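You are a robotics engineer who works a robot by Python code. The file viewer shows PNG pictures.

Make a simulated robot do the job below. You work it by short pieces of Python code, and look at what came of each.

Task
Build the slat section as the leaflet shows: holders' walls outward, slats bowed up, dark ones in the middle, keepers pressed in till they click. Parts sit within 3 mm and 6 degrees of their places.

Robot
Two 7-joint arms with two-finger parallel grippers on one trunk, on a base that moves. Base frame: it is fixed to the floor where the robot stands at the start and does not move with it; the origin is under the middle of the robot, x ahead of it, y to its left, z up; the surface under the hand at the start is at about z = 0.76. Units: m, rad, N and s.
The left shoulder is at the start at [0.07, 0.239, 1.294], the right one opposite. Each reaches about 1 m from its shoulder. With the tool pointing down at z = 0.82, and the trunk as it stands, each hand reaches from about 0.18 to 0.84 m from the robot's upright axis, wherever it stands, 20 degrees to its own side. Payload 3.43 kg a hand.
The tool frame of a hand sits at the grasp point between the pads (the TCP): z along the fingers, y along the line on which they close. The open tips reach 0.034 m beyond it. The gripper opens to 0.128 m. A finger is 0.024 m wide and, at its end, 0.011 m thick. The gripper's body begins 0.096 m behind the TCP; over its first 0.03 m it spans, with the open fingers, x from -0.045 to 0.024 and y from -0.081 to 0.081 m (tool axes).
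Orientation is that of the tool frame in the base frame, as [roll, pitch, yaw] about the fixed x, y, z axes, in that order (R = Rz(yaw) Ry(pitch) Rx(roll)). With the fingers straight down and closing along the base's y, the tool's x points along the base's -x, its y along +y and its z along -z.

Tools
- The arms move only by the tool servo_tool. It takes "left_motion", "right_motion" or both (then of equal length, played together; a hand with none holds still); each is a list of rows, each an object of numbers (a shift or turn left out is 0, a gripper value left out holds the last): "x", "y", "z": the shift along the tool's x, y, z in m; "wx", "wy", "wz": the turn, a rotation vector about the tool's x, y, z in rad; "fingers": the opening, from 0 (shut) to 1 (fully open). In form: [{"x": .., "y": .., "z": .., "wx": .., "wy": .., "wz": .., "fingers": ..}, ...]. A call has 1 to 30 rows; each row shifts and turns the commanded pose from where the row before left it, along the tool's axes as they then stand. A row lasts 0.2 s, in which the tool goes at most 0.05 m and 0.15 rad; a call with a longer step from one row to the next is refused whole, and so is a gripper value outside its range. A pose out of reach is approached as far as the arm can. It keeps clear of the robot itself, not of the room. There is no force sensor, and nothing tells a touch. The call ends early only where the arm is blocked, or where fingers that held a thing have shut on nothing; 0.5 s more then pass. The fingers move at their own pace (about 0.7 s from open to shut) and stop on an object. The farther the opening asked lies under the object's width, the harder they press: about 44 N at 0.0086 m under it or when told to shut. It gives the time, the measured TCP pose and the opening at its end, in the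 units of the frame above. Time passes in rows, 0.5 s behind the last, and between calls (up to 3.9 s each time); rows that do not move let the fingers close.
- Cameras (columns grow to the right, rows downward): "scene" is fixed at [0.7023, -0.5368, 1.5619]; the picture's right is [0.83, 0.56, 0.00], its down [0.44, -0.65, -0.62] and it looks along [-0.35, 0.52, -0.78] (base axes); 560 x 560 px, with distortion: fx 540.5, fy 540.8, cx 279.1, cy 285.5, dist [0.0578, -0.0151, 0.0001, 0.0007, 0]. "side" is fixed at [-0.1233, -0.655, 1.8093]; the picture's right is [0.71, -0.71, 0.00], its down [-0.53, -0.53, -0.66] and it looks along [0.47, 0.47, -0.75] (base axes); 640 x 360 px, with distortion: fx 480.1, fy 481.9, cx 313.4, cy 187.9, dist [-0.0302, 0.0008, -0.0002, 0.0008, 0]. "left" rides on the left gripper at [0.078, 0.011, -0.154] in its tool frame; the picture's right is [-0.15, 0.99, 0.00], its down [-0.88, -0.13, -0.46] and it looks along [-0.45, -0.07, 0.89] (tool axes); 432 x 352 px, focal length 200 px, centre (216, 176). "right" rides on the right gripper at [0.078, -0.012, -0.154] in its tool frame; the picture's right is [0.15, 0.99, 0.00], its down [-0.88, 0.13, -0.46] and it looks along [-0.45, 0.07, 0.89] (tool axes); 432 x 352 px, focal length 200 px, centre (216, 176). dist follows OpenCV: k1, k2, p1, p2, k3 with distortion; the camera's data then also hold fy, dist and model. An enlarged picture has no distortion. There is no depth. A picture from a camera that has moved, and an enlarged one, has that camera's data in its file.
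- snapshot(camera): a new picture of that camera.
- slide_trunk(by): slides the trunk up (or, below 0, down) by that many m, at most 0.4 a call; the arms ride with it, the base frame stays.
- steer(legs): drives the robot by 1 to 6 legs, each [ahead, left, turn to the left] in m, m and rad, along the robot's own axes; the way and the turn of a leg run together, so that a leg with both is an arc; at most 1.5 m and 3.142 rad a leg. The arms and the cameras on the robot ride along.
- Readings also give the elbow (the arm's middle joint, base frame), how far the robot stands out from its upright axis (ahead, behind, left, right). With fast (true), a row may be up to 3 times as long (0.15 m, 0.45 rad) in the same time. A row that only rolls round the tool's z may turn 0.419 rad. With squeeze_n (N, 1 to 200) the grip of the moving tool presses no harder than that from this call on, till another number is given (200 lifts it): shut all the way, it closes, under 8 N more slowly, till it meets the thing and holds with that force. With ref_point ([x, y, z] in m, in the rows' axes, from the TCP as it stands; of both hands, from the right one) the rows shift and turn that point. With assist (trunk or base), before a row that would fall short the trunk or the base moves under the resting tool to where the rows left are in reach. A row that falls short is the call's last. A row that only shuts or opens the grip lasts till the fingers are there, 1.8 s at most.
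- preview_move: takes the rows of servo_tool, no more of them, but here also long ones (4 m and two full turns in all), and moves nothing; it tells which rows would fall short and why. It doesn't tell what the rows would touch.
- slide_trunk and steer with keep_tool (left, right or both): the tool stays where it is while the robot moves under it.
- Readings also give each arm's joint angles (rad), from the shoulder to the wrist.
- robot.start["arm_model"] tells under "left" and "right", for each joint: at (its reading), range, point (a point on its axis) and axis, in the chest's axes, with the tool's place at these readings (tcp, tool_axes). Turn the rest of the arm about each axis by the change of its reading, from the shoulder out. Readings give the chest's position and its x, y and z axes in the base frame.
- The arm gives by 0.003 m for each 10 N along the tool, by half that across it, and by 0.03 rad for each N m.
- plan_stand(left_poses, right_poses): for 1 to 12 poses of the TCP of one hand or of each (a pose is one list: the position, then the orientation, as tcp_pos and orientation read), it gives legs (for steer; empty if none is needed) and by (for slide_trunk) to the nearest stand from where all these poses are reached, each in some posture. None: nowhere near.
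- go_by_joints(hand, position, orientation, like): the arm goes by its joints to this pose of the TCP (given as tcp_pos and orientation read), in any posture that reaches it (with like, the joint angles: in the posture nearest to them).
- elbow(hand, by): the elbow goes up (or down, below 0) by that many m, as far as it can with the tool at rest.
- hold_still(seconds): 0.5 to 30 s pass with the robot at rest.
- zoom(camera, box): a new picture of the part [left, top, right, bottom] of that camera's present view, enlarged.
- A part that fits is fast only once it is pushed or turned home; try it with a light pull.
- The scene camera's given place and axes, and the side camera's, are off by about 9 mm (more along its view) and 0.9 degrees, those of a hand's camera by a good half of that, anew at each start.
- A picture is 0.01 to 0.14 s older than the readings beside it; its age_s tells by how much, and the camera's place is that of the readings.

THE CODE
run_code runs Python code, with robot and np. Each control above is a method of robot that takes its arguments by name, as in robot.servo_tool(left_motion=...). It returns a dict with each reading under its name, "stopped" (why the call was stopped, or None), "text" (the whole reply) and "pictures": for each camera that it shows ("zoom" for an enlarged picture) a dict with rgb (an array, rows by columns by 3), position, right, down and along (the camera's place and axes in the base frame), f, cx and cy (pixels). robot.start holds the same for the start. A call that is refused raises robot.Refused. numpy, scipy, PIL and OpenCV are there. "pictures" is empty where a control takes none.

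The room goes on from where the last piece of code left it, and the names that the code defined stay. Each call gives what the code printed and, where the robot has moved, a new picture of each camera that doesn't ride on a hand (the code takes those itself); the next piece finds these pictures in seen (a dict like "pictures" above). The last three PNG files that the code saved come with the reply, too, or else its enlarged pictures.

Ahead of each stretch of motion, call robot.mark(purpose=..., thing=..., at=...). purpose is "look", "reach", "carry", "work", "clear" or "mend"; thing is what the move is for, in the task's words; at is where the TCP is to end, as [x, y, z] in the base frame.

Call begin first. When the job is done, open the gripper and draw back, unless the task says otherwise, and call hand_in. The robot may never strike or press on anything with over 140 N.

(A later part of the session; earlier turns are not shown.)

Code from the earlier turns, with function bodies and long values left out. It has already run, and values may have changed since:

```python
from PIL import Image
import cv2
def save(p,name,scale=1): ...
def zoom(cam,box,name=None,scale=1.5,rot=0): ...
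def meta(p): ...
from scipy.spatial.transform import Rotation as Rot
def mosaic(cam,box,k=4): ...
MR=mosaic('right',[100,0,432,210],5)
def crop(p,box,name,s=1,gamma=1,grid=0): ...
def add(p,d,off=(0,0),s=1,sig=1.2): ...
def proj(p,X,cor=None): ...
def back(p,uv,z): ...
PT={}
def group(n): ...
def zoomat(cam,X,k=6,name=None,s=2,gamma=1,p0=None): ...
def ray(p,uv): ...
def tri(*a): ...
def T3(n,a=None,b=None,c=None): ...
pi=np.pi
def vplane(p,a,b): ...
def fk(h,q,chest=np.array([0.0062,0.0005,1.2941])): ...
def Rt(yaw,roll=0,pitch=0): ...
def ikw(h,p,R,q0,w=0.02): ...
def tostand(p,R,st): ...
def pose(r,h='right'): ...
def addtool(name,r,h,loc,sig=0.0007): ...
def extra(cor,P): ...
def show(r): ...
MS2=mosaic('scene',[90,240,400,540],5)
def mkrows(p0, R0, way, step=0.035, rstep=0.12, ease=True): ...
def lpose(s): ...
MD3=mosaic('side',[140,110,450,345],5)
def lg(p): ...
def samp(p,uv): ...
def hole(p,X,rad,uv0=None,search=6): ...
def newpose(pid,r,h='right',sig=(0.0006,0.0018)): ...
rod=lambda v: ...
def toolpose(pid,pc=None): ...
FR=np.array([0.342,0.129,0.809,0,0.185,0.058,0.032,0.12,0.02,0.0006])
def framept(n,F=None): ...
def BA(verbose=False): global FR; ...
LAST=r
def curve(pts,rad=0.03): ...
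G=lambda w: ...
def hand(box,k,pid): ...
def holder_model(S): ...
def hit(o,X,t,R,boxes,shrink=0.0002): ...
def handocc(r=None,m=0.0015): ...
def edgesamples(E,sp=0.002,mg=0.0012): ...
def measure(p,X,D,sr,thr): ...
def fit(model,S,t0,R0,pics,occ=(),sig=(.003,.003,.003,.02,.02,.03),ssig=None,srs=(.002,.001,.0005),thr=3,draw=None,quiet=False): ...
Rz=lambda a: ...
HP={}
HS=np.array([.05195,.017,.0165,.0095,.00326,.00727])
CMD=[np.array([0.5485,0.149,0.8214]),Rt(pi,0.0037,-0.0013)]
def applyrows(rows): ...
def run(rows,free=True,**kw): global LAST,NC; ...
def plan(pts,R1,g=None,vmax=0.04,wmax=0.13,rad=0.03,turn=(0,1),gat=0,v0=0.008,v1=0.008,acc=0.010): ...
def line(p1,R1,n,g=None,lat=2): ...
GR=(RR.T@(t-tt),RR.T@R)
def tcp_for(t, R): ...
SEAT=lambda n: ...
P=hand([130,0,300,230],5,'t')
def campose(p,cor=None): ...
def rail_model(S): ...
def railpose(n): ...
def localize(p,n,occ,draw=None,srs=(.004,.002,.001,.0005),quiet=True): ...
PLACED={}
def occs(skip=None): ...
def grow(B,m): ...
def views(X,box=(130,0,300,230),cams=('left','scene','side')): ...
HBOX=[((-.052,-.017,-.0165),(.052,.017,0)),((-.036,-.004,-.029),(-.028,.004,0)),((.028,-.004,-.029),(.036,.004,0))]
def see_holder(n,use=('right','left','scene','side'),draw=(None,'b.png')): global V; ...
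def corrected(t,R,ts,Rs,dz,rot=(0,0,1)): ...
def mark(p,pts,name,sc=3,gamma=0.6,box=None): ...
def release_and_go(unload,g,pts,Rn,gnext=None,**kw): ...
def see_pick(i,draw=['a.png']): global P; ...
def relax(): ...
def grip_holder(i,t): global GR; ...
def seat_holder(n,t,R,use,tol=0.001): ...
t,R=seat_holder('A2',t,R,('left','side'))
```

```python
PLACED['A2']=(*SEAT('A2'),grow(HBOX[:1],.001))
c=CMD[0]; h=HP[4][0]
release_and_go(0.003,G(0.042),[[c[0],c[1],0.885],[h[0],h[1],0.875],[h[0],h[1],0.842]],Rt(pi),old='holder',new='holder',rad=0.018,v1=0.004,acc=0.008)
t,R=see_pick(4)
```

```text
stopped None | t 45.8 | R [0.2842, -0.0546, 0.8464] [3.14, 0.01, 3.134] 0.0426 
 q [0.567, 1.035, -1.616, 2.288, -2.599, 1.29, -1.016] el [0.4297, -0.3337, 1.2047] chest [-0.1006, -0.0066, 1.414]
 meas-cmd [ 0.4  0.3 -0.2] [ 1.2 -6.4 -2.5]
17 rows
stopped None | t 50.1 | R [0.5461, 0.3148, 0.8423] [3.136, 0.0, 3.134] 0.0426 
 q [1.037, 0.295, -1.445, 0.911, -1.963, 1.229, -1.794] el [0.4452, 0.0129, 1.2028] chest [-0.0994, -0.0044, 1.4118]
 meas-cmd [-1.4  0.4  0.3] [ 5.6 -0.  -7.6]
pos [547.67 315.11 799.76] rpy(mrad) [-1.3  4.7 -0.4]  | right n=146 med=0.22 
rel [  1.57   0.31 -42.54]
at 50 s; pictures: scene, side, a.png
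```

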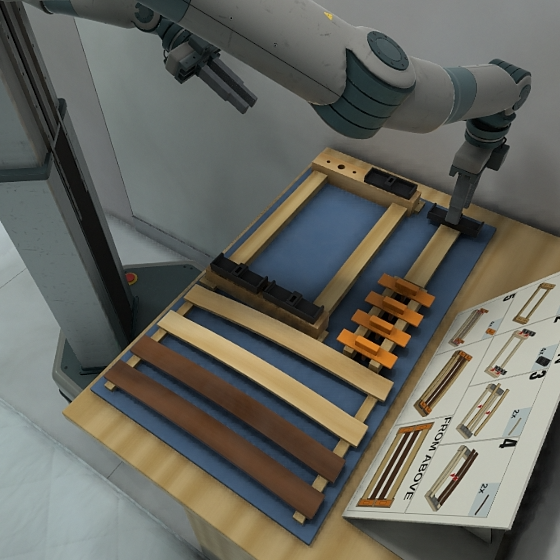

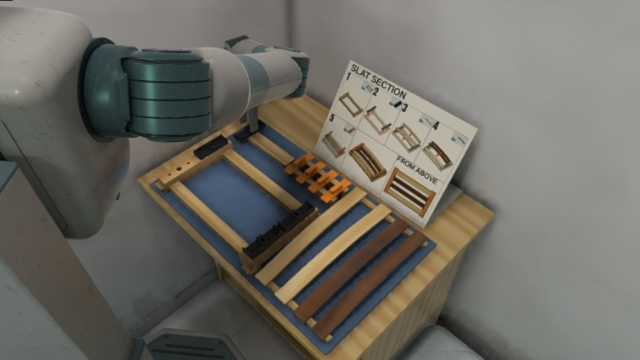

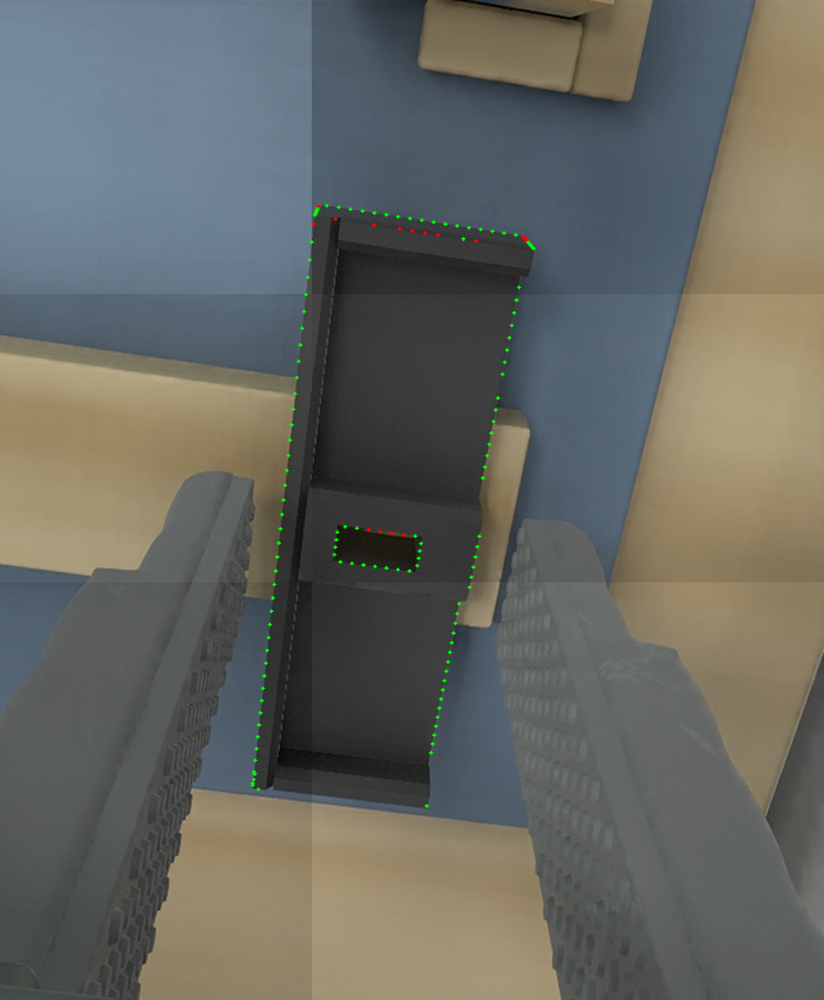

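```python
def comp_model(n):
    B,E=rail_model(None); L,W=FR[7],FR[8]+.00005; t0,R0=railpose(n); B=list(B);E=list(E)
    for a in(-L,L):
        E.append(np.array([(a,-W,-.042),(a,W,-.042)]))
        for b in(-W,W): E.append(np.array([(a,b,0),(a,b,-.028)]))
    B[0]=np.array(((-L,-W,-.042),(L,W,0)))
    for k in (n+'2',n+'5'):
        if k in PLACED:
            t,R=SEAT(k); b,e=holder_model(HS); f=lambda X:(X@R.T+t-t0)@R0
            B+=[np.sort(f(x),axis=0) for x in b]; E+=[f(x) for x in e]
    B,E=np.array(B),np.array(E)
    return lambda S:(B,E)
def localize(p,n,occ,draw=None,srs=(.003,.002,.001,.0005),quiet=True):
    t0,R0=railpose(n); fixed=p['cam'] in('scene','side')
    t,R,_=fit(comp_model(n),np.zeros(1),t0,R0,[p],occ,sig=(.001,.001,.0001,.0002,.0002,.001) if fixed else (.001,.001,.0007,.0005,.001,.003) if p['cam']=='right' else (.0005,.0007,.0007,.0005,.0005,.001),srs=(.002,.001,.0005) if fixed else srs,draw=[draw] if draw else None,thr=4,quiet=quiet)
    o,Rc=campose(p); D=R0@R.T; p['_loc']=(t0+D@(o-t),D@Rc); return t-t0
def see_holder(n,use=('right','left','scene','side'),draw=(None,'b.png')):
    global V
    tt,RR=pose(LAST); t,R=tt+RR@GR[0],RR@GR[1]
    V=views(framept(n)+[0.02 if n[1]=='2' else 0,0,0.015],cams=[c for c in use if c!='right'])
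    for c in use: print(c,np.round(localize(V[c],n[0],[handocc(m=.003),(t,R,grow(HBOX,.003))])*1000,1),end=' ')
    print()
    for c in use: fit(holder_model,HS,t,R,[V[c]],[handocc(m=.003)]+occs(),sig=(.002,.002,.001,.003,.003,.005),srs=(.003,.0015,.001,.0005))
    t,R,_=fit(holder_model,HS,t,R,[V[c] for c in use],[handocc(m=.003)]+occs(),sig=(.002,.002,.002,.01,.01,.01),srs=(.003,.0015,.001,.0005),draw=draw)
    ts,Rs=SEAT(n); print('ERR',np.round((t-ts)*1000,2),np.round(Rot.from_matrix(R@Rs.T).as_rotvec()*1000,1)); return t,R
if grip_holder(4,t):
    pt,Rr=tcp_for(*SEAT('B2')); print(pt)
    robot.mark(purpose='carry',thing='holder',at=pt.tolist())
    c=CMD[0]; rv=Rot.from_matrix(CMD[1].T@Rr).as_rotvec()
    if rv[2]<0: rv=rv/np.linalg.norm(rv)*(np.linalg.norm(rv)-2*pi)
    print(rv)
    rows=plan([[c[0],c[1],0.885],[0.42,0.27,0.89],[pt[0],pt[1],0.89],pt+[0,0,0.016]],rv,turn=(0.08,0.93),rad=0.03,wmax=0.145,v1=0.003,acc=0.008)
    pv=robot.preview_move(right_motion=rows[:30])['text']; print(len(rows),pv)
    if pv.startswith('every'):
        run(rows); t,R=see_holder('B2',use=('right','left','side'),draw=('a.png','b.png','c.png'))
```

```text
stopped None | t 51.8 | R [0.5491, 0.3145, 0.8227] [3.138, -0.002, -3.141] 0.0332 
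 q [1.019, 0.262, -1.447, 0.822, -1.957, 1.192, -1.852] el [0.4361, 0.0233, 1.1943] chest [-0.0994, -0.0044, 1.4118]
 meas-cmd [-0.6  0.4  1. ] [2.8 2.  1.7]
pos [547.6  313.94 799.74] rpy(mrad) [-1.4  2.2 -3.3]  | right n=136 med=0.29 
rel [ -1.5   -0.56 -22.96]
[0.28277497 0.31382745 0.84895741]
[ 0.00035056 -0.00912652  3.13692451]
26 every row is in reach
stopped None | t 57.5 | R [0.2832, 0.3129, 0.8667] [3.135, -0.001, 0.005] 0.0332 
 q [0.726, 0.225, -1.253, 1.604, -2.388, 1.649, 1.894] el [0.3654, -0.0126, 1.1047] chest [-0.1016, -0.004, 1.4141]
 meas-cmd [ 0.4 -0.9  1.7] [-1.6 -1.2  1.5]
right [ 0.5  0.1 -0.5] left [-0.8  1.  -0.2] side [0.1 0.1 0. ] 
pos [285.29 314.08 843.88] rpy(mrad) [    1.6     6.1 -3136.7]  | right n=145 med=0.23 
pos [284.31 313.98 844.45] rpy(mrad) [    1.4    -2.  -3136.6]  | left n=141 med=0.33 
pos [285.23 314.61 843.73] rpy(mrad) [    1.2     0.4 -3140.8]  | side n=114 med=0.16 
pos [285.34 314.1  844.16] rpy(mrad) [   -0.6    -1.2 -3137.3]  | right n=143 med=0.39 | left n=140 med=0.42 | side n=115 med=0.28 
ERR [ 1.11 -0.26 18.17] [0.6 1.2 4.7]
at 57 s; pictures: scene, side, a.png, b.png, c.png
```

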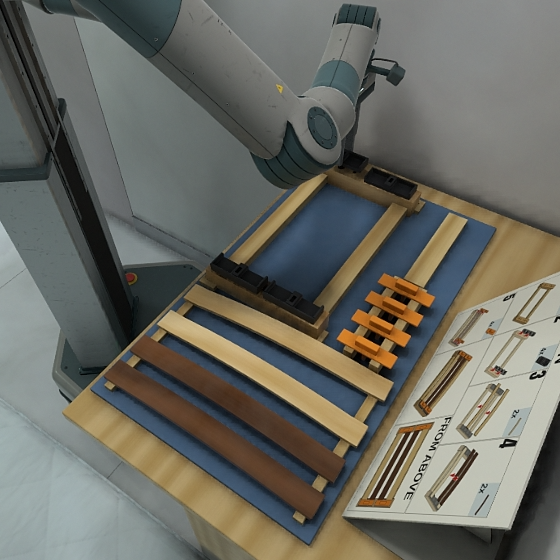

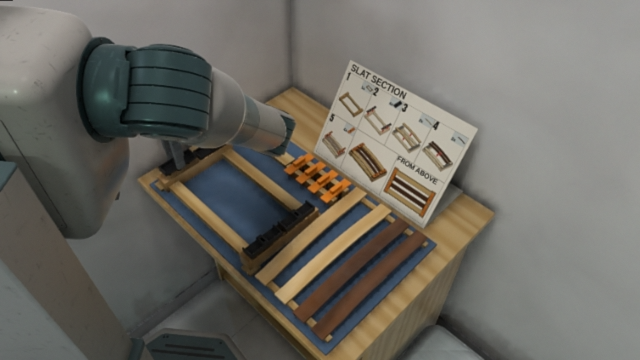

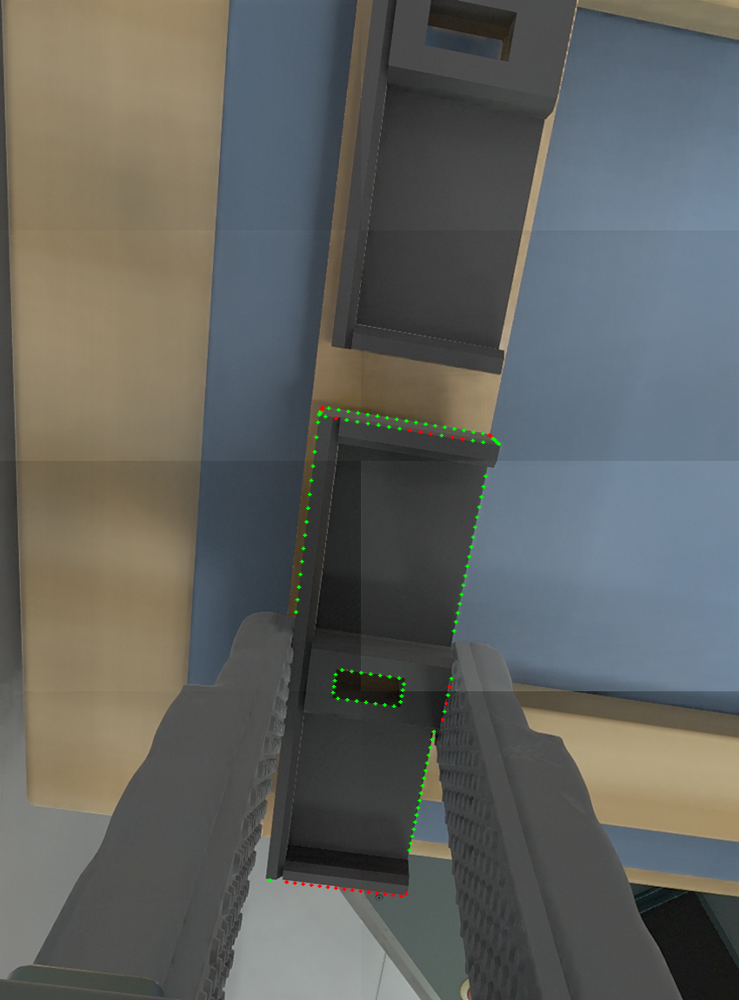

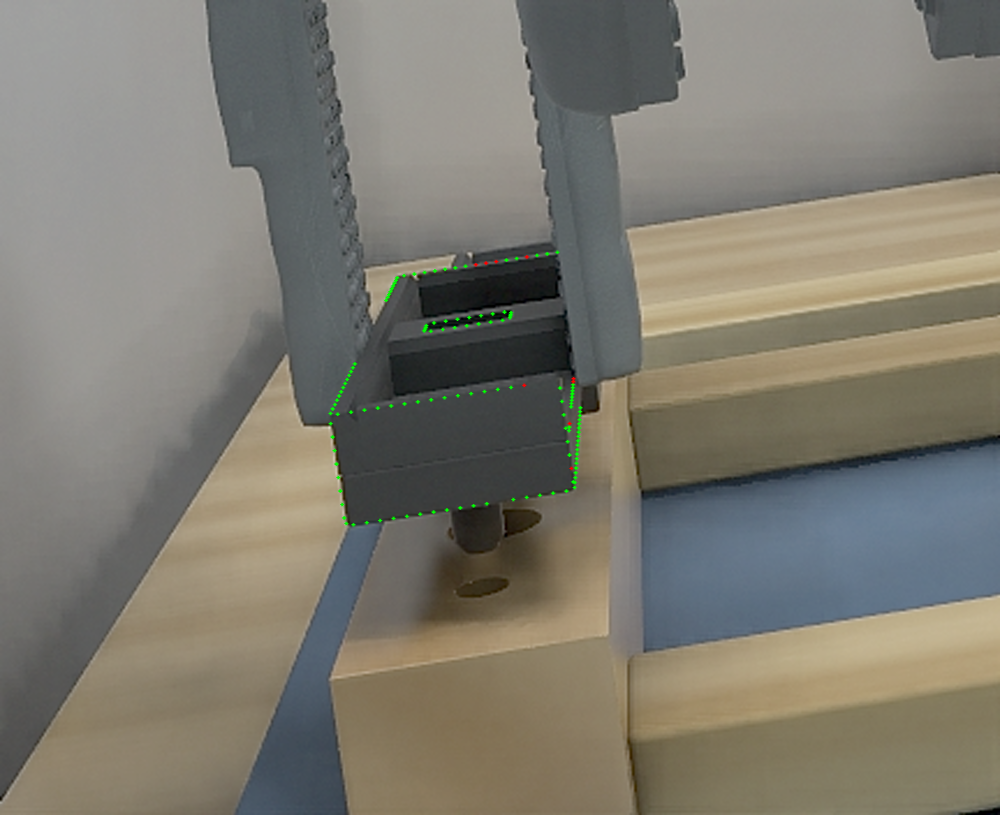

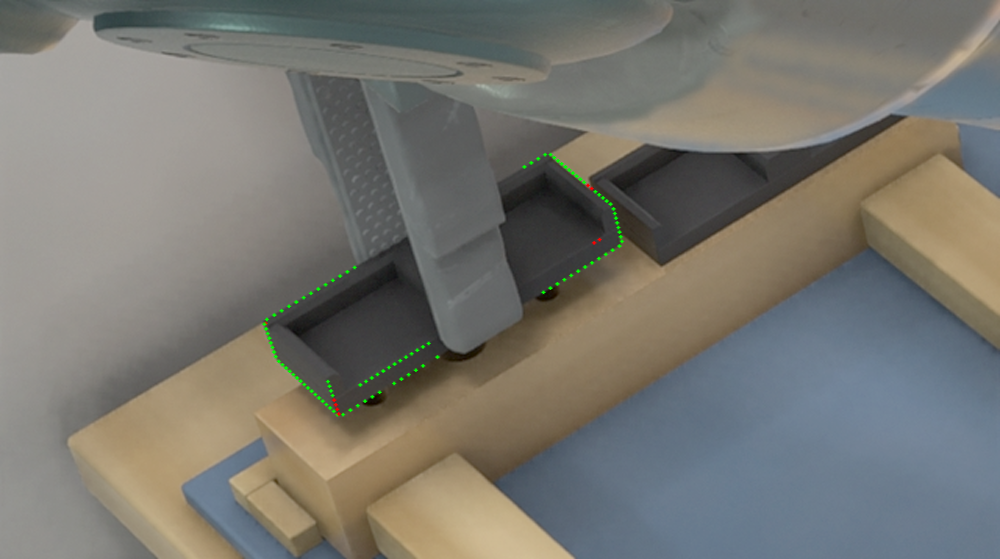

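```python
t,R=seat_holder('B2',t,R,('right','left','side'))
Image.fromarray(cv2.resize((255*(V['left']['rgb'][::-1,::-1]/255.)**0.6).astype(np.uint8),None,fx=2,fy=2,interpolation=cv2.INTER_CUBIC)).save('a.png')
```

```text
stopped None | t 58.0 | R [0.2823, 0.3121, 0.8612] [3.133, 0.0, -0.003] 0.0332 
 q [0.719, 0.222, -1.255, 1.59, -2.393, 1.639, 1.895] el [0.366, -0.0162, 1.0993] chest [-0.1016, -0.0039, 1.4141]
 meas-cmd [ 0.4 -1.5  1.7] [-3.4 -0.  -2. ]
right [0.4 1.2 0.5] left [-0.8  1.  -0.3] side [0.1 0.1 0. ] 
pos [284.61 314.33 836.6 ] rpy(mrad) [   3.2    5.7 3136.6]  | right n=142 med=0.24 
pos [283.   314.2  838.63] rpy(mrad) [   3.2   -0.6 3138.3]  | left n=139 med=0.21 
pos [284.29 314.44 838.15] rpy(mrad) [   3.5   -0.5 3135.1]  | side n=114 med=0.10 
pos [284.63 314.39 838.05] rpy(mrad) [  -6.5   -1.  3135.4]  | right n=129 med=0.43 | left n=141 med=0.57 | side n=115 med=0.38 
ERR [ 0.4   0.02 12.06] [ 6.5  1.  -5.8]
stopped None | t 59.2 | R [0.2825, 0.3145, 0.8488] [3.136, 0.002, 0.006] 0.0332 
 q [0.71, 0.218, -1.264, 1.562, -2.405, 1.609, 1.876] el [0.3654, -0.0123, 1.0977] chest [-0.1021, -0.0052, 1.4135]
 meas-cmd [0.9 0.9 5.3] [-0.4  2.   1.2]
right [-1.   0.5 -0.3] left [-0.7  1.1 -0.2] side [0.  0.1 0. ] 
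pos [284.32 314.49 825.96] rpy(mrad) [    1.      4.  -3137.2]  | right n=142 med=0.27 
pos [282.79 314.12 826.84] rpy(mrad) [    0.5    -0.3 -3137.3]  | left n=144 med=0.18 
pos [284.38 315.28 825.48] rpy(mrad) [    0.7    -1.7 -3138.5]  | side n=116 med=0.10 
pos [284.36 314.48 826.29] rpy(mrad) [   -0.2     1.8 -3137.1]  | right n=140 med=0.29 | left n=141 med=0.38 | side n=117 med=0.37 
ERR [0.14 0.12 0.3 ] [ 0.2 -1.8  5. ]
at 59 s; pictures: scene, side, b.png, a.png
```

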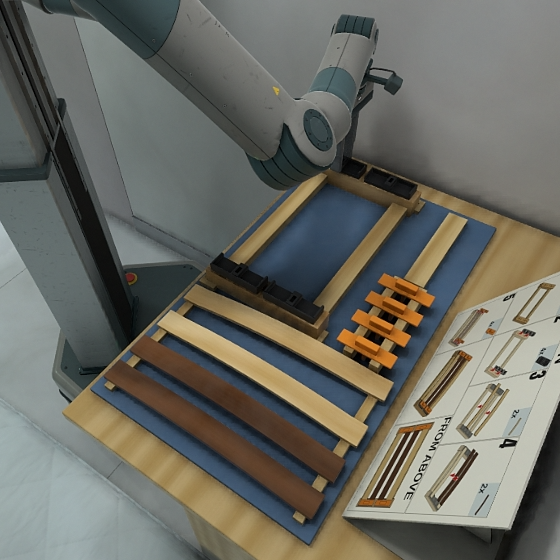

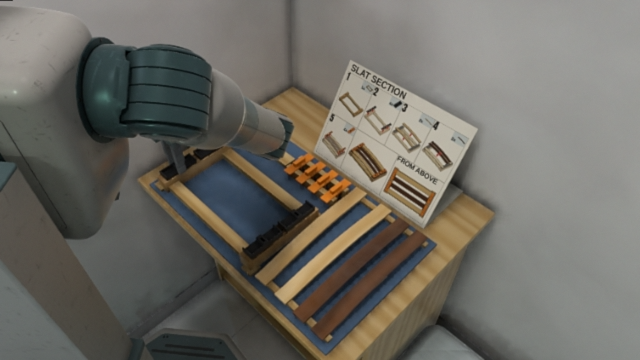

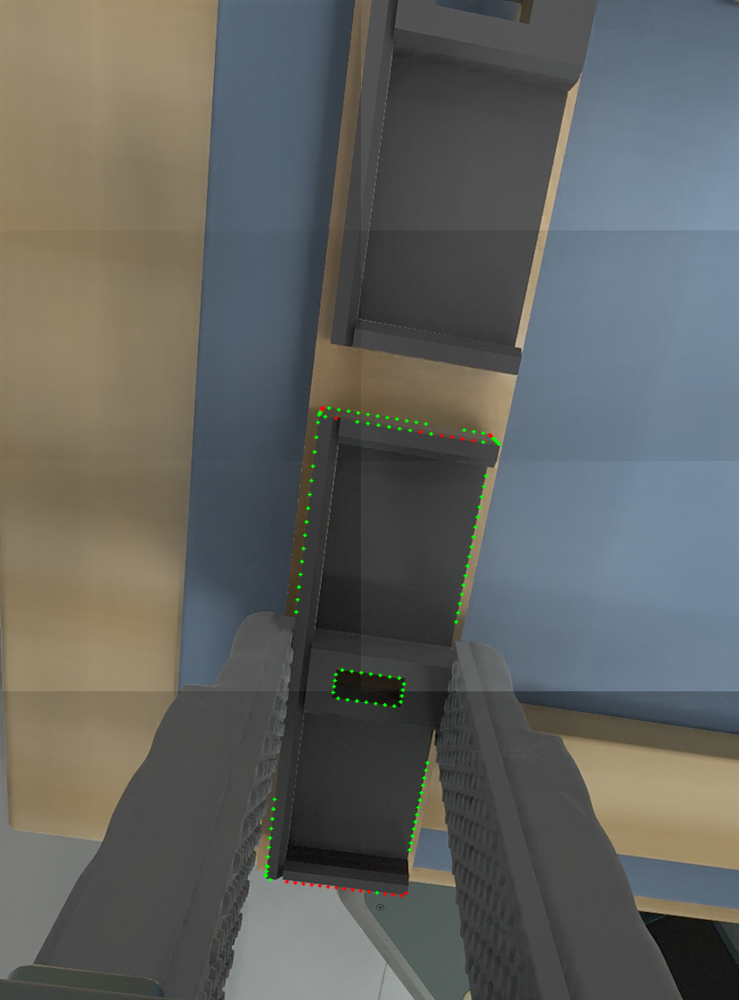

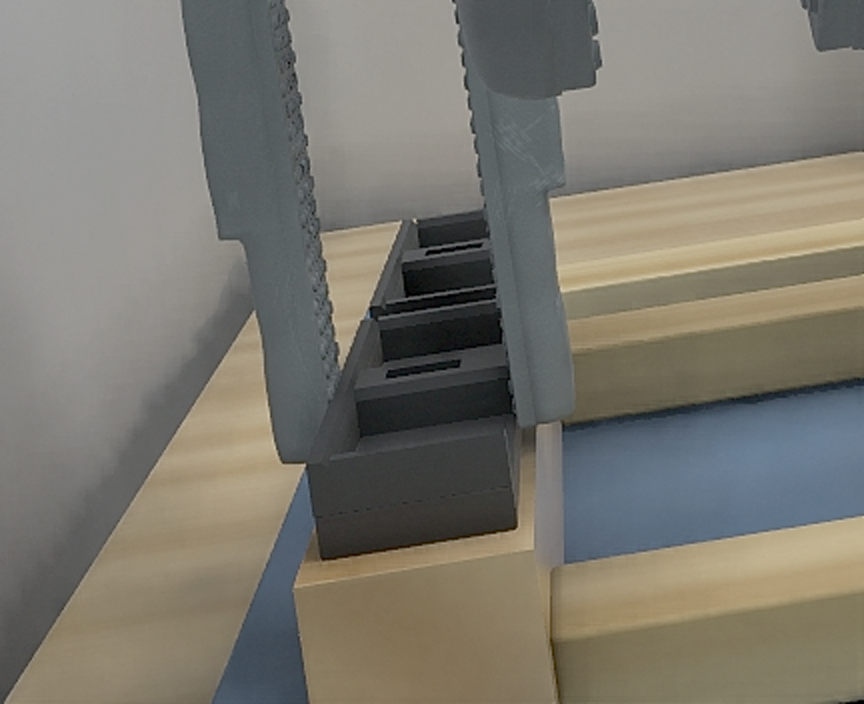

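```python
PLACED['B2']=(*SEAT('B2'),grow(HBOX[:1],.001))
def slat_model(S):
    L,W,T,Bw,Lc=S
    xs=np.r_[-L,np.linspace(-Lc,Lc,13),L]; z=Bw*np.clip(1-(xs/Lc)**2,0,1); E=[];B=[]
    for i in range(len(xs)-1):
        for s in(-1,1):
            for d in(0,-T): E.append(((xs[i],s*W,z[i]+d),(xs[i+1],s*W,z[i+1]+d)))
        B.append(((xs[i]-.0003*(i>0),-W,max(z[i:i+2])-T),(xs[i+1]+.0003*(i<13),W,min(z[i:i+2]))))
    for a in(-L,L):
        for d in(0,-T): E+= [((a,-W,d),(a,W,d))]*2
    return np.array(B),np.array(E)
SS0=np.array([.1973,.0188,.006,.011,.168]); SP={}; SS=[]
for i in (1,2,3,4):
    c=[PT['S%d%s'%(i,k)] for k in('mm','mp','pm','pp')]; d=c[2]+c[3]-c[0]-c[1]
    t,R,S=fit(slat_model,SS0,np.mean(c,0),Rz(np.arctan2(d[1],d[0])),[MS2,MD3,MR],[handocc(robot.start)],sig=(.001,.001,.001,.002,.002,.005),ssig=[.001,.001,.002,.004,.01],srs=(.003,.002,.001,.0005),draw=['a.png','b.png'] if i==3 else None); SP[i]=(t,R); SS.append(S)
```

```text
pos [ 411.49 -313.27  785.69] rpy(mrad) [-9.6  0.  -0.3]  | scene n=702 med=0.27 | side n=680 med=0.26 | right n=308 med=0.19 [198.57  20.     0.01  10.14 155.42]
pos [ 411.95 -254.12  787.48] rpy(mrad) [-5.   2.8  0.1]  | scene n=693 med=0.10 | side n=695 med=0.11 | right n=389 med=0.36 [197.42  18.77   7.62  11.83 164.83]
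pos [ 414.4  -189.5   786.89] rpy(mrad) [-2.7 -0.1 -1.1]  | scene n=657 med=0.15 | side n=695 med=0.08 | right n=460 med=0.24 [197.33  18.93   6.94  12.06 165.51]
pos [ 414.08 -109.84  786.94] rpy(mrad) [-1.1  0.1 45.6]  | scene n=595 med=0.10 | side n=695 med=0.10 | right n=455 med=0.13 [197.33  18.89   7.16  12.08 165.53]
at 59 s; pictures: a.png, b.png
```

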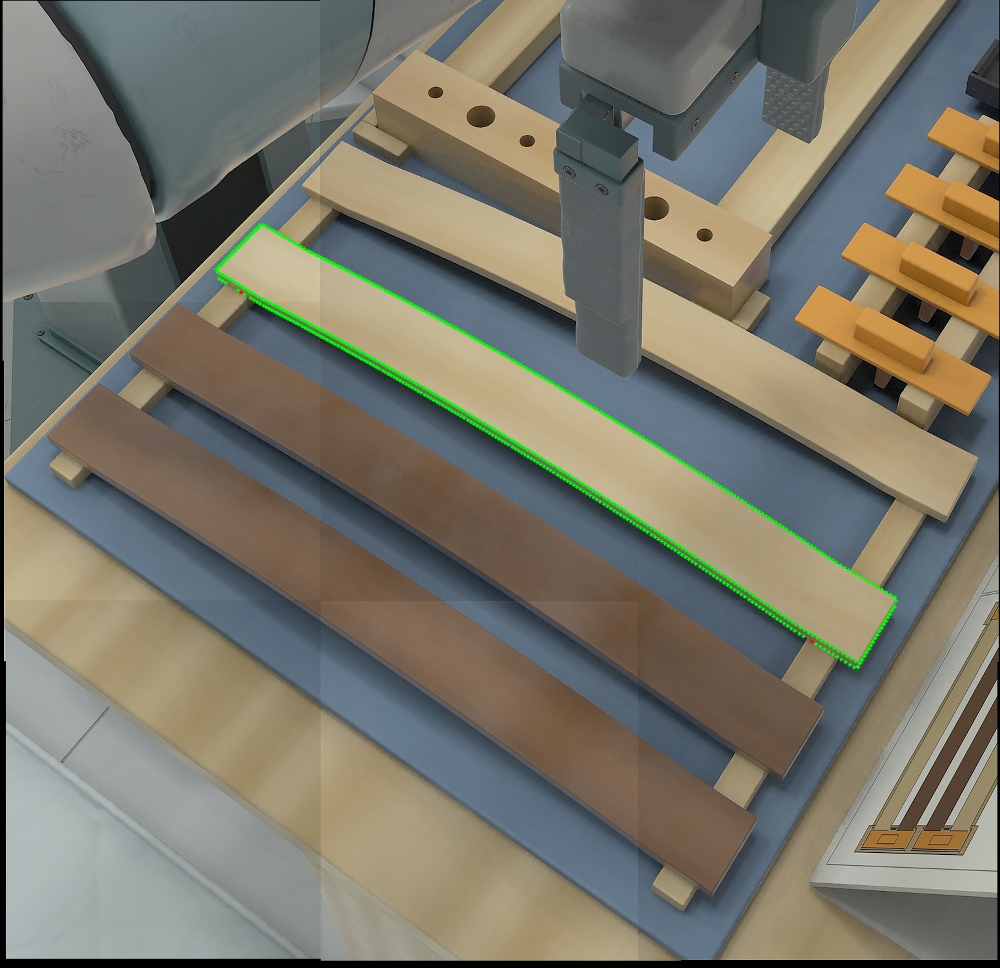

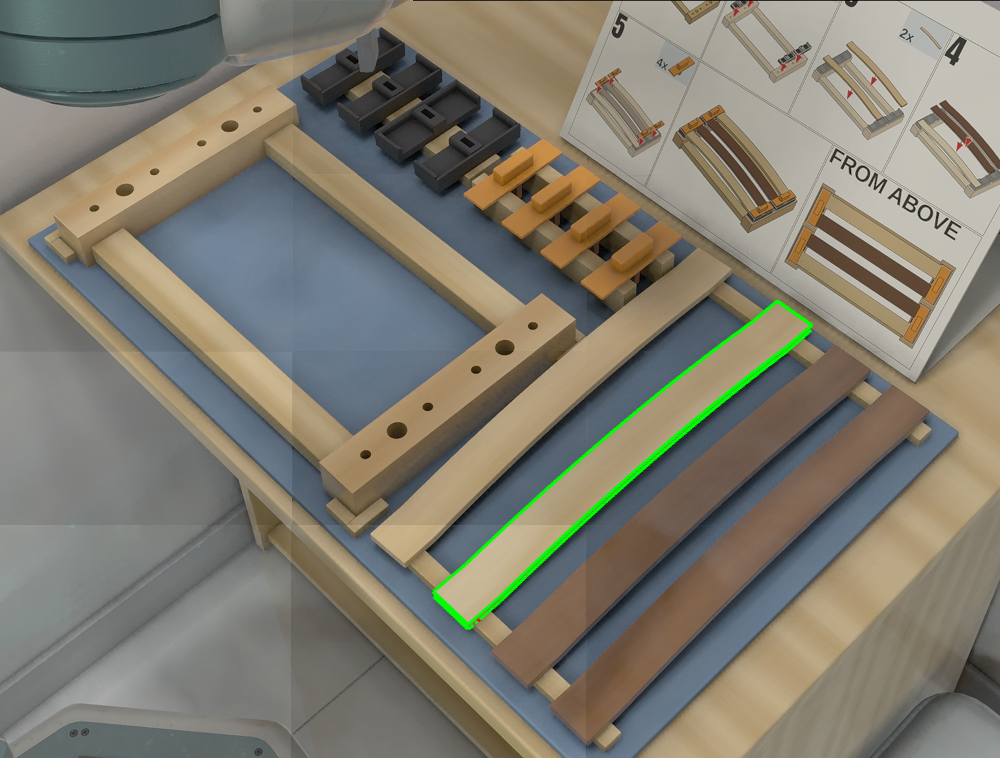

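```python
SS0=np.array([.19733,.0189,.0071,.01207,.1655])
for i in (1,2,3,4):
    c=[PT['S%d%s'%(i,k)] for k in('mm','mp','pm','pp')]; d=c[2]+c[3]-c[0]-c[1]
    t,R,S=fit(slat_model,SS0,np.mean(c,0),Rz(np.arctan2(d[1],d[0])),[MS2,MD3,MR],[handocc(robot.start)],sig=(.001,.001,.0003,.002,.002,.005),srs=(.001,.001,.0005)); SP[i]=(t,Rz(Rot.from_matrix(R).as_euler('xyz')[2]))
def ortho(p,c,wx,wy,z,res=0.0001,gamma=0.5,tick=0.005):
    xs=np.arange(-wx,wx,res)+res/2; ys=np.arange(wy,-wy,-res)-res/2; X,Y=np.meshgrid(xs,ys)
    uv=proj(p,np.stack([X+c[0],Y+c[1],0*X+z],-1)).astype(np.float32)
    im=cv2.remap(p['rgb'],uv[...,0]-.5,uv[...,1]-.5,cv2.INTER_CUBIC); return (255*(im/255.)**gamma).astype(np.uint8)
c=framept('B5')
a=ortho(V['right'],c,0.06,0.022,0.8165); b=ortho(V['right'],c,0.06,0.022,0.826)
im=np.vstack([a,b]).astype(float); Image.fromarray(np.clip((im-50)*2.5,0,255).astype(np.uint8)).save('a.png')
```

```text
pos [ 412.12 -313.15  787.01] rpy(mrad) [ 0.7 -0.2 -1. ]  | scene n=665 med=0.26 | side n=662 med=0.22 | right n=283 med=0.24 
pos [ 412.05 -254.1   787.12] rpy(mrad) [-8.6  1.6 -0.4]  | scene n=663 med=0.33 | side n=665 med=0.14 | right n=358 med=0.17 
pos [ 414.38 -189.49  786.9 ] rpy(mrad) [-1.5 -0.2 -1.1]  | scene n=655 med=0.16 | side n=663 med=0.07 | right n=436 med=0.28 
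pos [ 414.06 -109.84  786.94] rpy(mrad) [-1.6  0.  45.6]  | scene n=541 med=0.09 | side n=663 med=0.10 | right n=439 med=0.14
at 59 s; pictures: a.png
```

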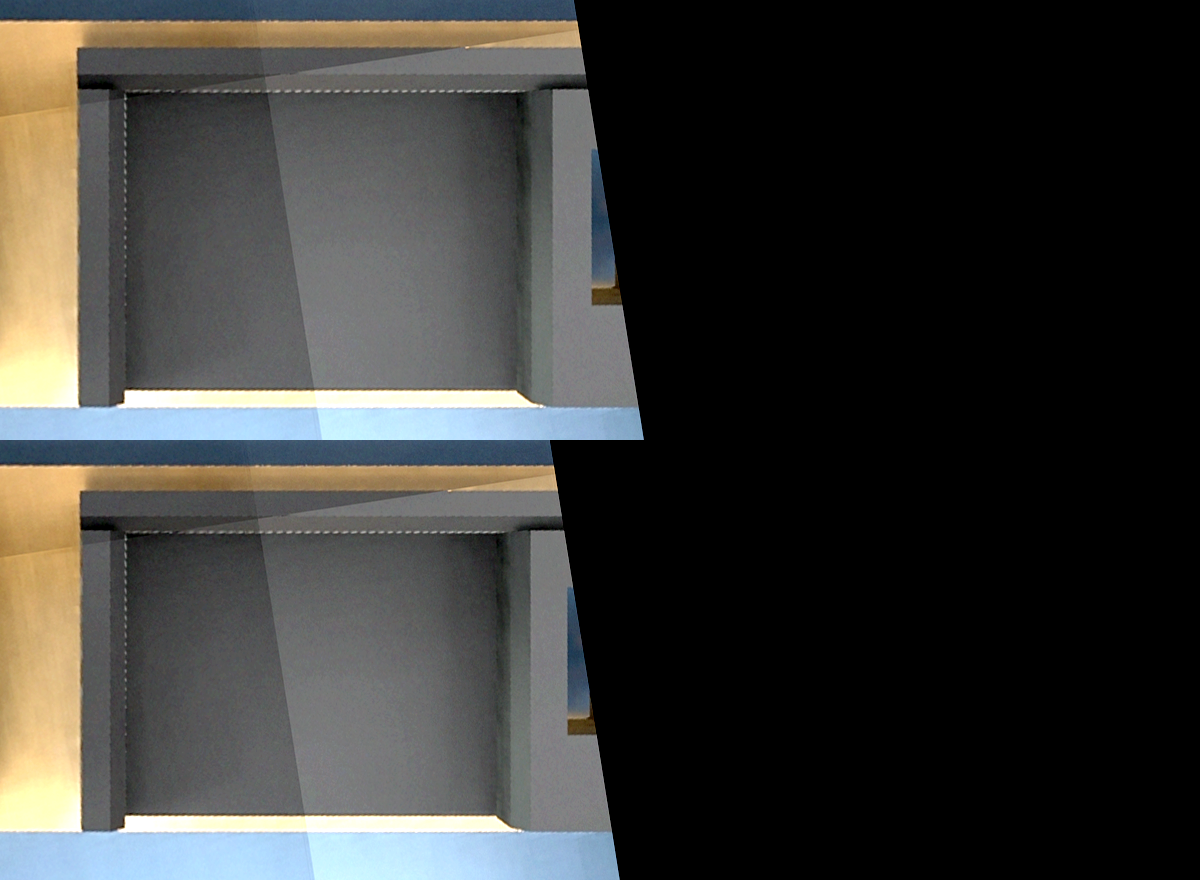

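```python
c=CMD[0]; t4,R4=SP[4]; g=t4+R4@[-0.065,0,0]; print(g)
release_and_go(0.004,G(0.043),[[c[0],c[1],0.888],[g[0],g[1]-0.0005,0.888],[g[0],g[1]-0.0005,0.848]],Rt(0.0456),old='holder',new='light slat',rad=0.018,v1=0.004,acc=0.008)
def see_slat_pick(i,draw=['a.png']):
    global P
    P=hand([130,0,300,230],4,'t')
    t,R,_=fit(slat_model,SS0,*SP[i],[P],[handocc()],sig=(.0003,.002,.0005,.001,.001,.005),srs=(.004,.002,.001,.0005),draw=draw)
    tt,RR=pose(LAST); print('slat in tool',np.round(RR.T@(t-tt)*1000,2),'tcp in slat',np.round(R.T@(tt-t)*1000,2),'dyaw',round(np.arctan2((R.T@RR)[1,0],(R.T@RR)[0,0])*1000,1)); return t,R
t,R=see_slat_pick(4)
```

```text
[ 0.34912512 -0.11280423  0.7869374 ]
stopped None | t 60.0 | R [0.2816, 0.3138, 0.8491] [3.135, 0.001, 0.005] 0.0433 
 q [0.71, 0.22, -1.264, 1.567, -2.405, 1.613, 1.878] el [0.3624, -0.0152, 1.099] chest [-0.101, -0.0053, 1.4129]
 meas-cmd [0.  0.2 1.6] [-1.4  0.9  0.2]
17 rows
stopped None | t 64.3 | R [0.3498, -0.1155, 0.8482] [-3.137, 0.001, 0.044] 0.0433 
 q [0.286, 1.213, -1.236, 2.208, -2.477, 1.147, 1.766] el [0.3994, -0.4094, 1.2461] chest [-0.1005, -0.0071, 1.4139]
 meas-cmd [ 0.7 -2.2  0.2] [ 4.5  1.2 -1.6]
pos [ 414.09 -108.73  786.51] rpy(mrad) [ 0.1 -0.5 45. ]  | right n=203 med=0.18 
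slat in tool [64.59 -3.65 61.64] tcp in slat [-64.5   -3.86  61.72] dyaw -1.0
at 64 s; pictures: scene, side, a.png
```

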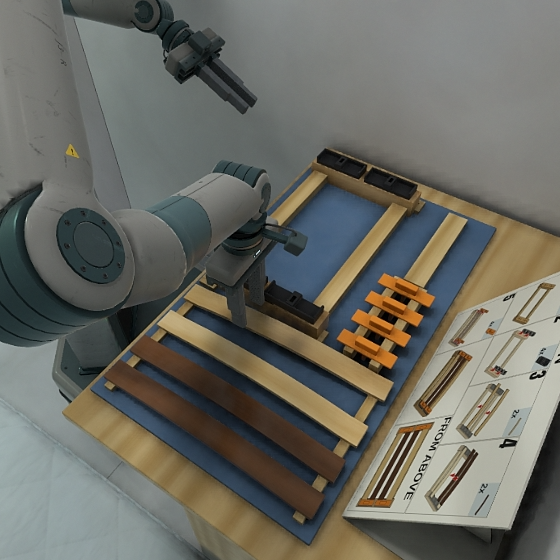

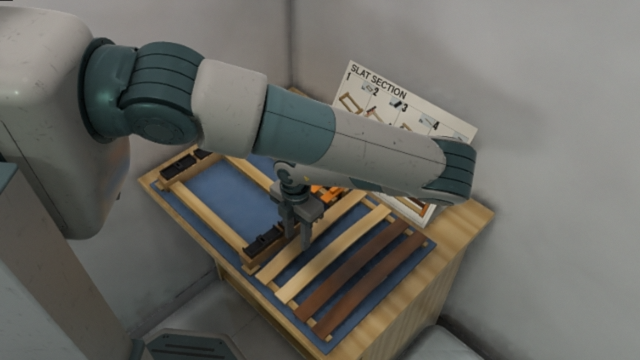

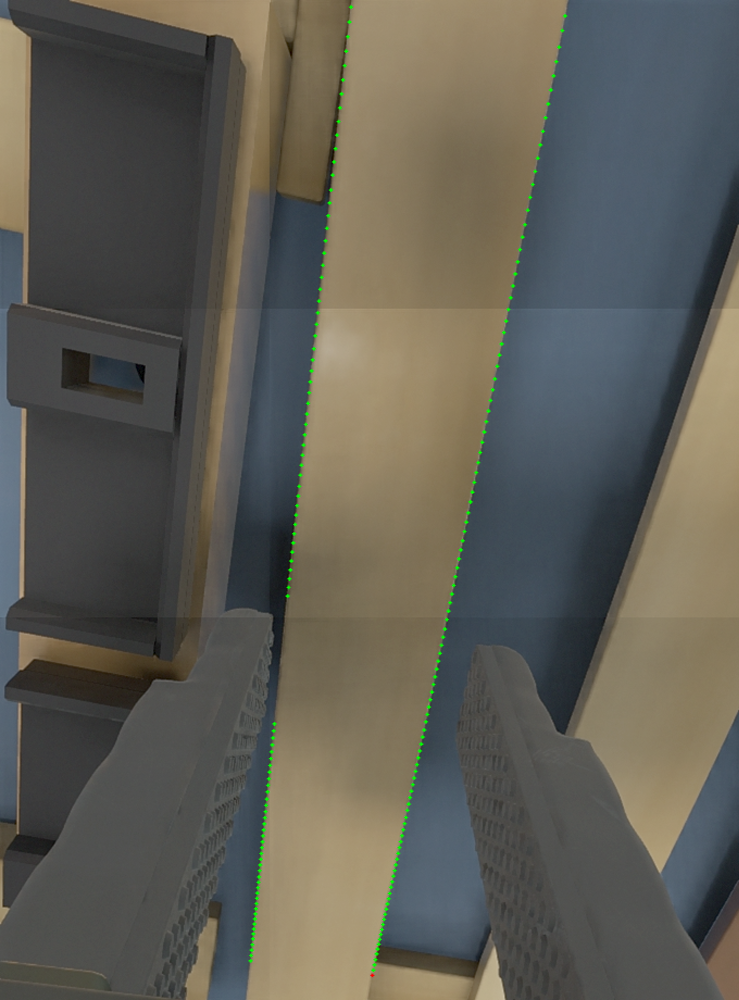

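```python
def slat_grasp_cmd(t,R,off,zrel,rel=True):
    tt,RR=pose(LAST); want=t+R@[off,0,zrel]-RR@[0,0.0004,0]
    return CMD[0]+want-tt+(relax() if rel else 0)
run(line(slat_grasp_cmd(t,R,-0.065,0.0475),CMD[1],3,lat=3),free=False)
t,R=see_slat_pick(4)
```

```text
stopped None | t 65.4 | R [0.3479, -0.1096, 0.8332] [-3.138, 0.003, 0.044] 0.0433 
 q [0.279, 1.18, -1.237, 2.169, -2.491, 1.141, 1.761] el [0.3989, -0.405, 1.2368] chest [-0.1005, -0.0072, 1.4139]
 meas-cmd [-0.9  0.5 -0.6] [ 2.8  3.  -1.4]
pos [ 414.09 -108.68  786.81] rpy(mrad) [ 0.1 -0.4 43.7]  | right n=215 med=0.27 
slat in tool [66.31  2.16 46.19] tcp in slat [-66.15   1.97  46.42] dyaw 0.3
at 65 s; pictures: scene, side, a.png
```

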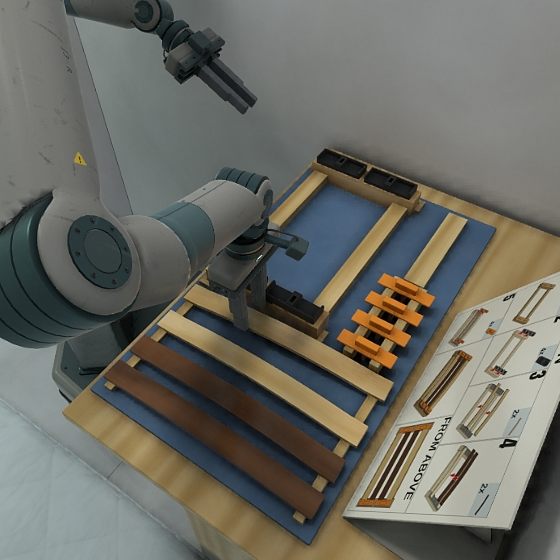

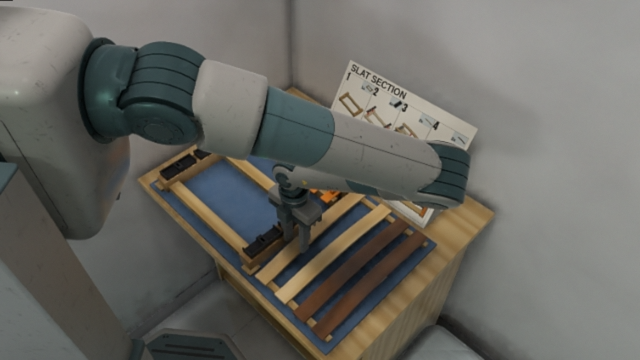

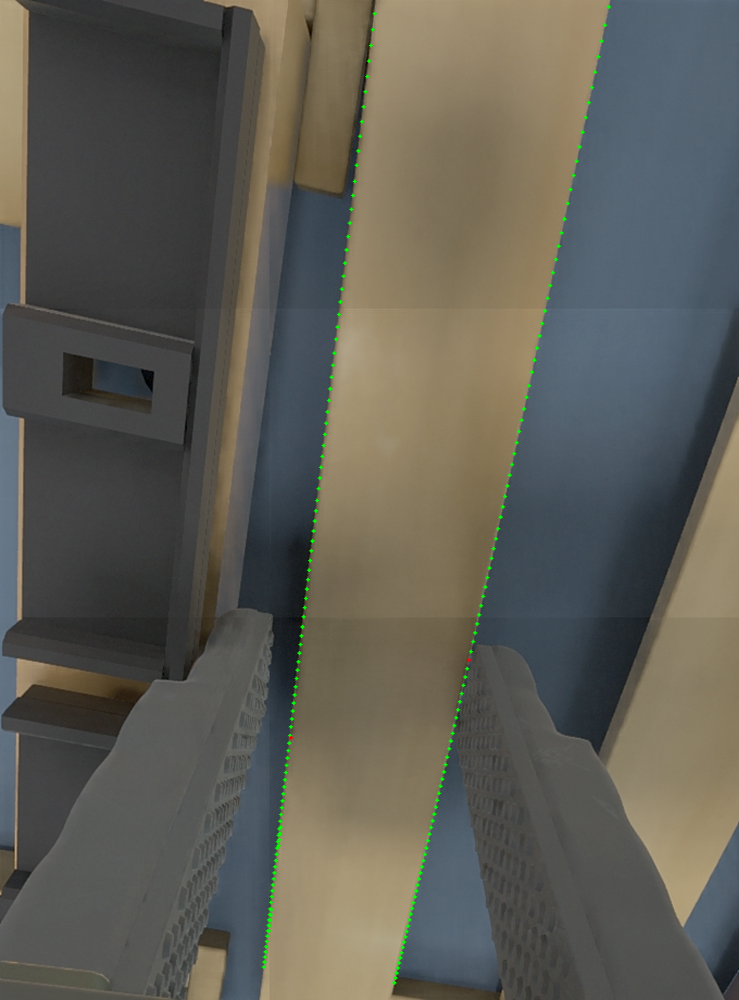

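```python
p1=slat_grasp_cmd(t,R,-0.065,0.0325,False); p1[:2]=CMD[0][:2]+0.55*(p1-CMD[0])[:2]
run(line(p1,CMD[1],3,lat=3),free=False)
t,R=see_slat_pick(4)
if abs((pose(LAST)[1].T@(t-pose(LAST)[0]))[1])<0.002 and LAST['right_tcp_pos'][2]<0.822:
    run([{'fingers':0.0}],free=False); t,R=see_slat_pick(4)
    VS=[zoomat(c,t+R@[a,0,0],6) for c in('scene','side') for a in(-.17,.17)]
    Image.fromarray(np.hstack([VS[0]['rgb'],VS[1]['rgb']])).save('b.png'); Image.fromarray(np.hstack([VS[2]['rgb'],VS[3]['rgb']])).save('c.png')
```

```text
stopped None | t 66.3 | R [0.348, -0.1087, 0.8307] [3.135, -0.01, 0.046] 0.0433 
 q [0.276, 1.168, -1.236, 2.161, -2.505, 1.159, 1.765] el [0.3962, -0.4004, 1.2279] chest [-0.1035, -0.0059, 1.4145]
 meas-cmd [-1.4  2.3 10.8] [ -6.8 -10.5   0.6]
pos [ 414.07 -108.91  787.28] rpy(mrad) [ 0.6 -0.2 45.4]  | right n=284 med=0.28 
slat in tool [65.56  2.96 44.1 ] tcp in slat [-65.99   3.23  43.44] dyaw 0.6
at 66 s; pictures: scene, side, a.png
```

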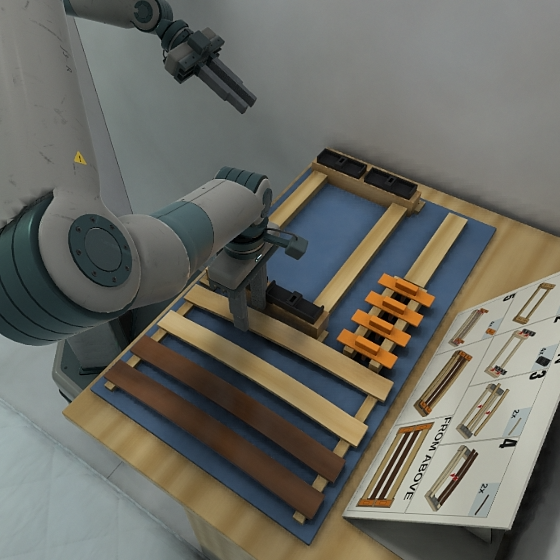

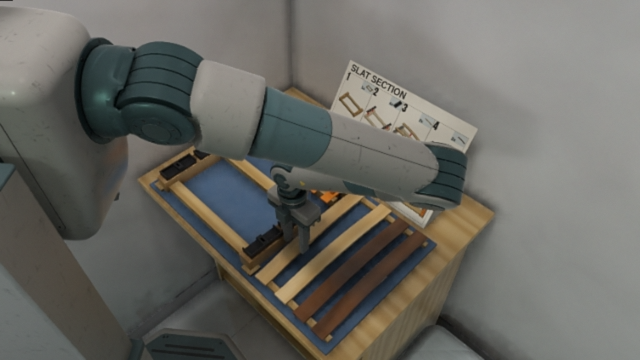

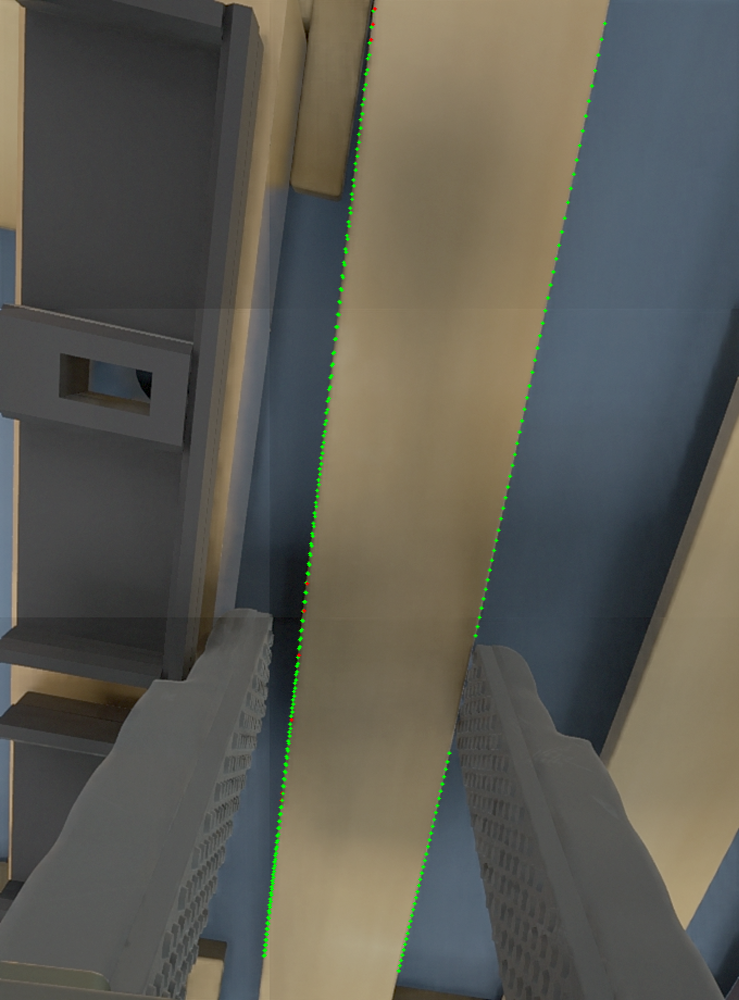

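```python
robot.mark(purpose='mend',thing='light slat',at=[0.349,-0.113,0.82])
p1=CMD[0].copy(); p1[2]=0.8335; p1[1]-=0.0015
run(line(p1,CMD[1],2,lat=1),free=False)
t,R=see_slat_pick(4)
```

```text
stopped None | t 67.1 | R [0.3474, -0.1125, 0.8317] [-3.138, 0.002, 0.045] 0.0433 
 q [0.271, 1.183, -1.232, 2.168, -2.492, 1.138, 1.758] el [0.396, -0.4009, 1.2338] chest [-0.1016, -0.0067, 1.4137]
 meas-cmd [-2.  -0.  -1.8] [ 2.8  2.  -0.4]
pos [ 414.06 -108.79  788.44] rpy(mrad) [-0.  -0.  45.2]  | right n=194 med=0.20 
slat in tool [66.84 -0.55 43.13] tcp in slat [-66.76  -0.69  43.26] dyaw -0.2
at 67 s; pictures: scene, side, a.png
```

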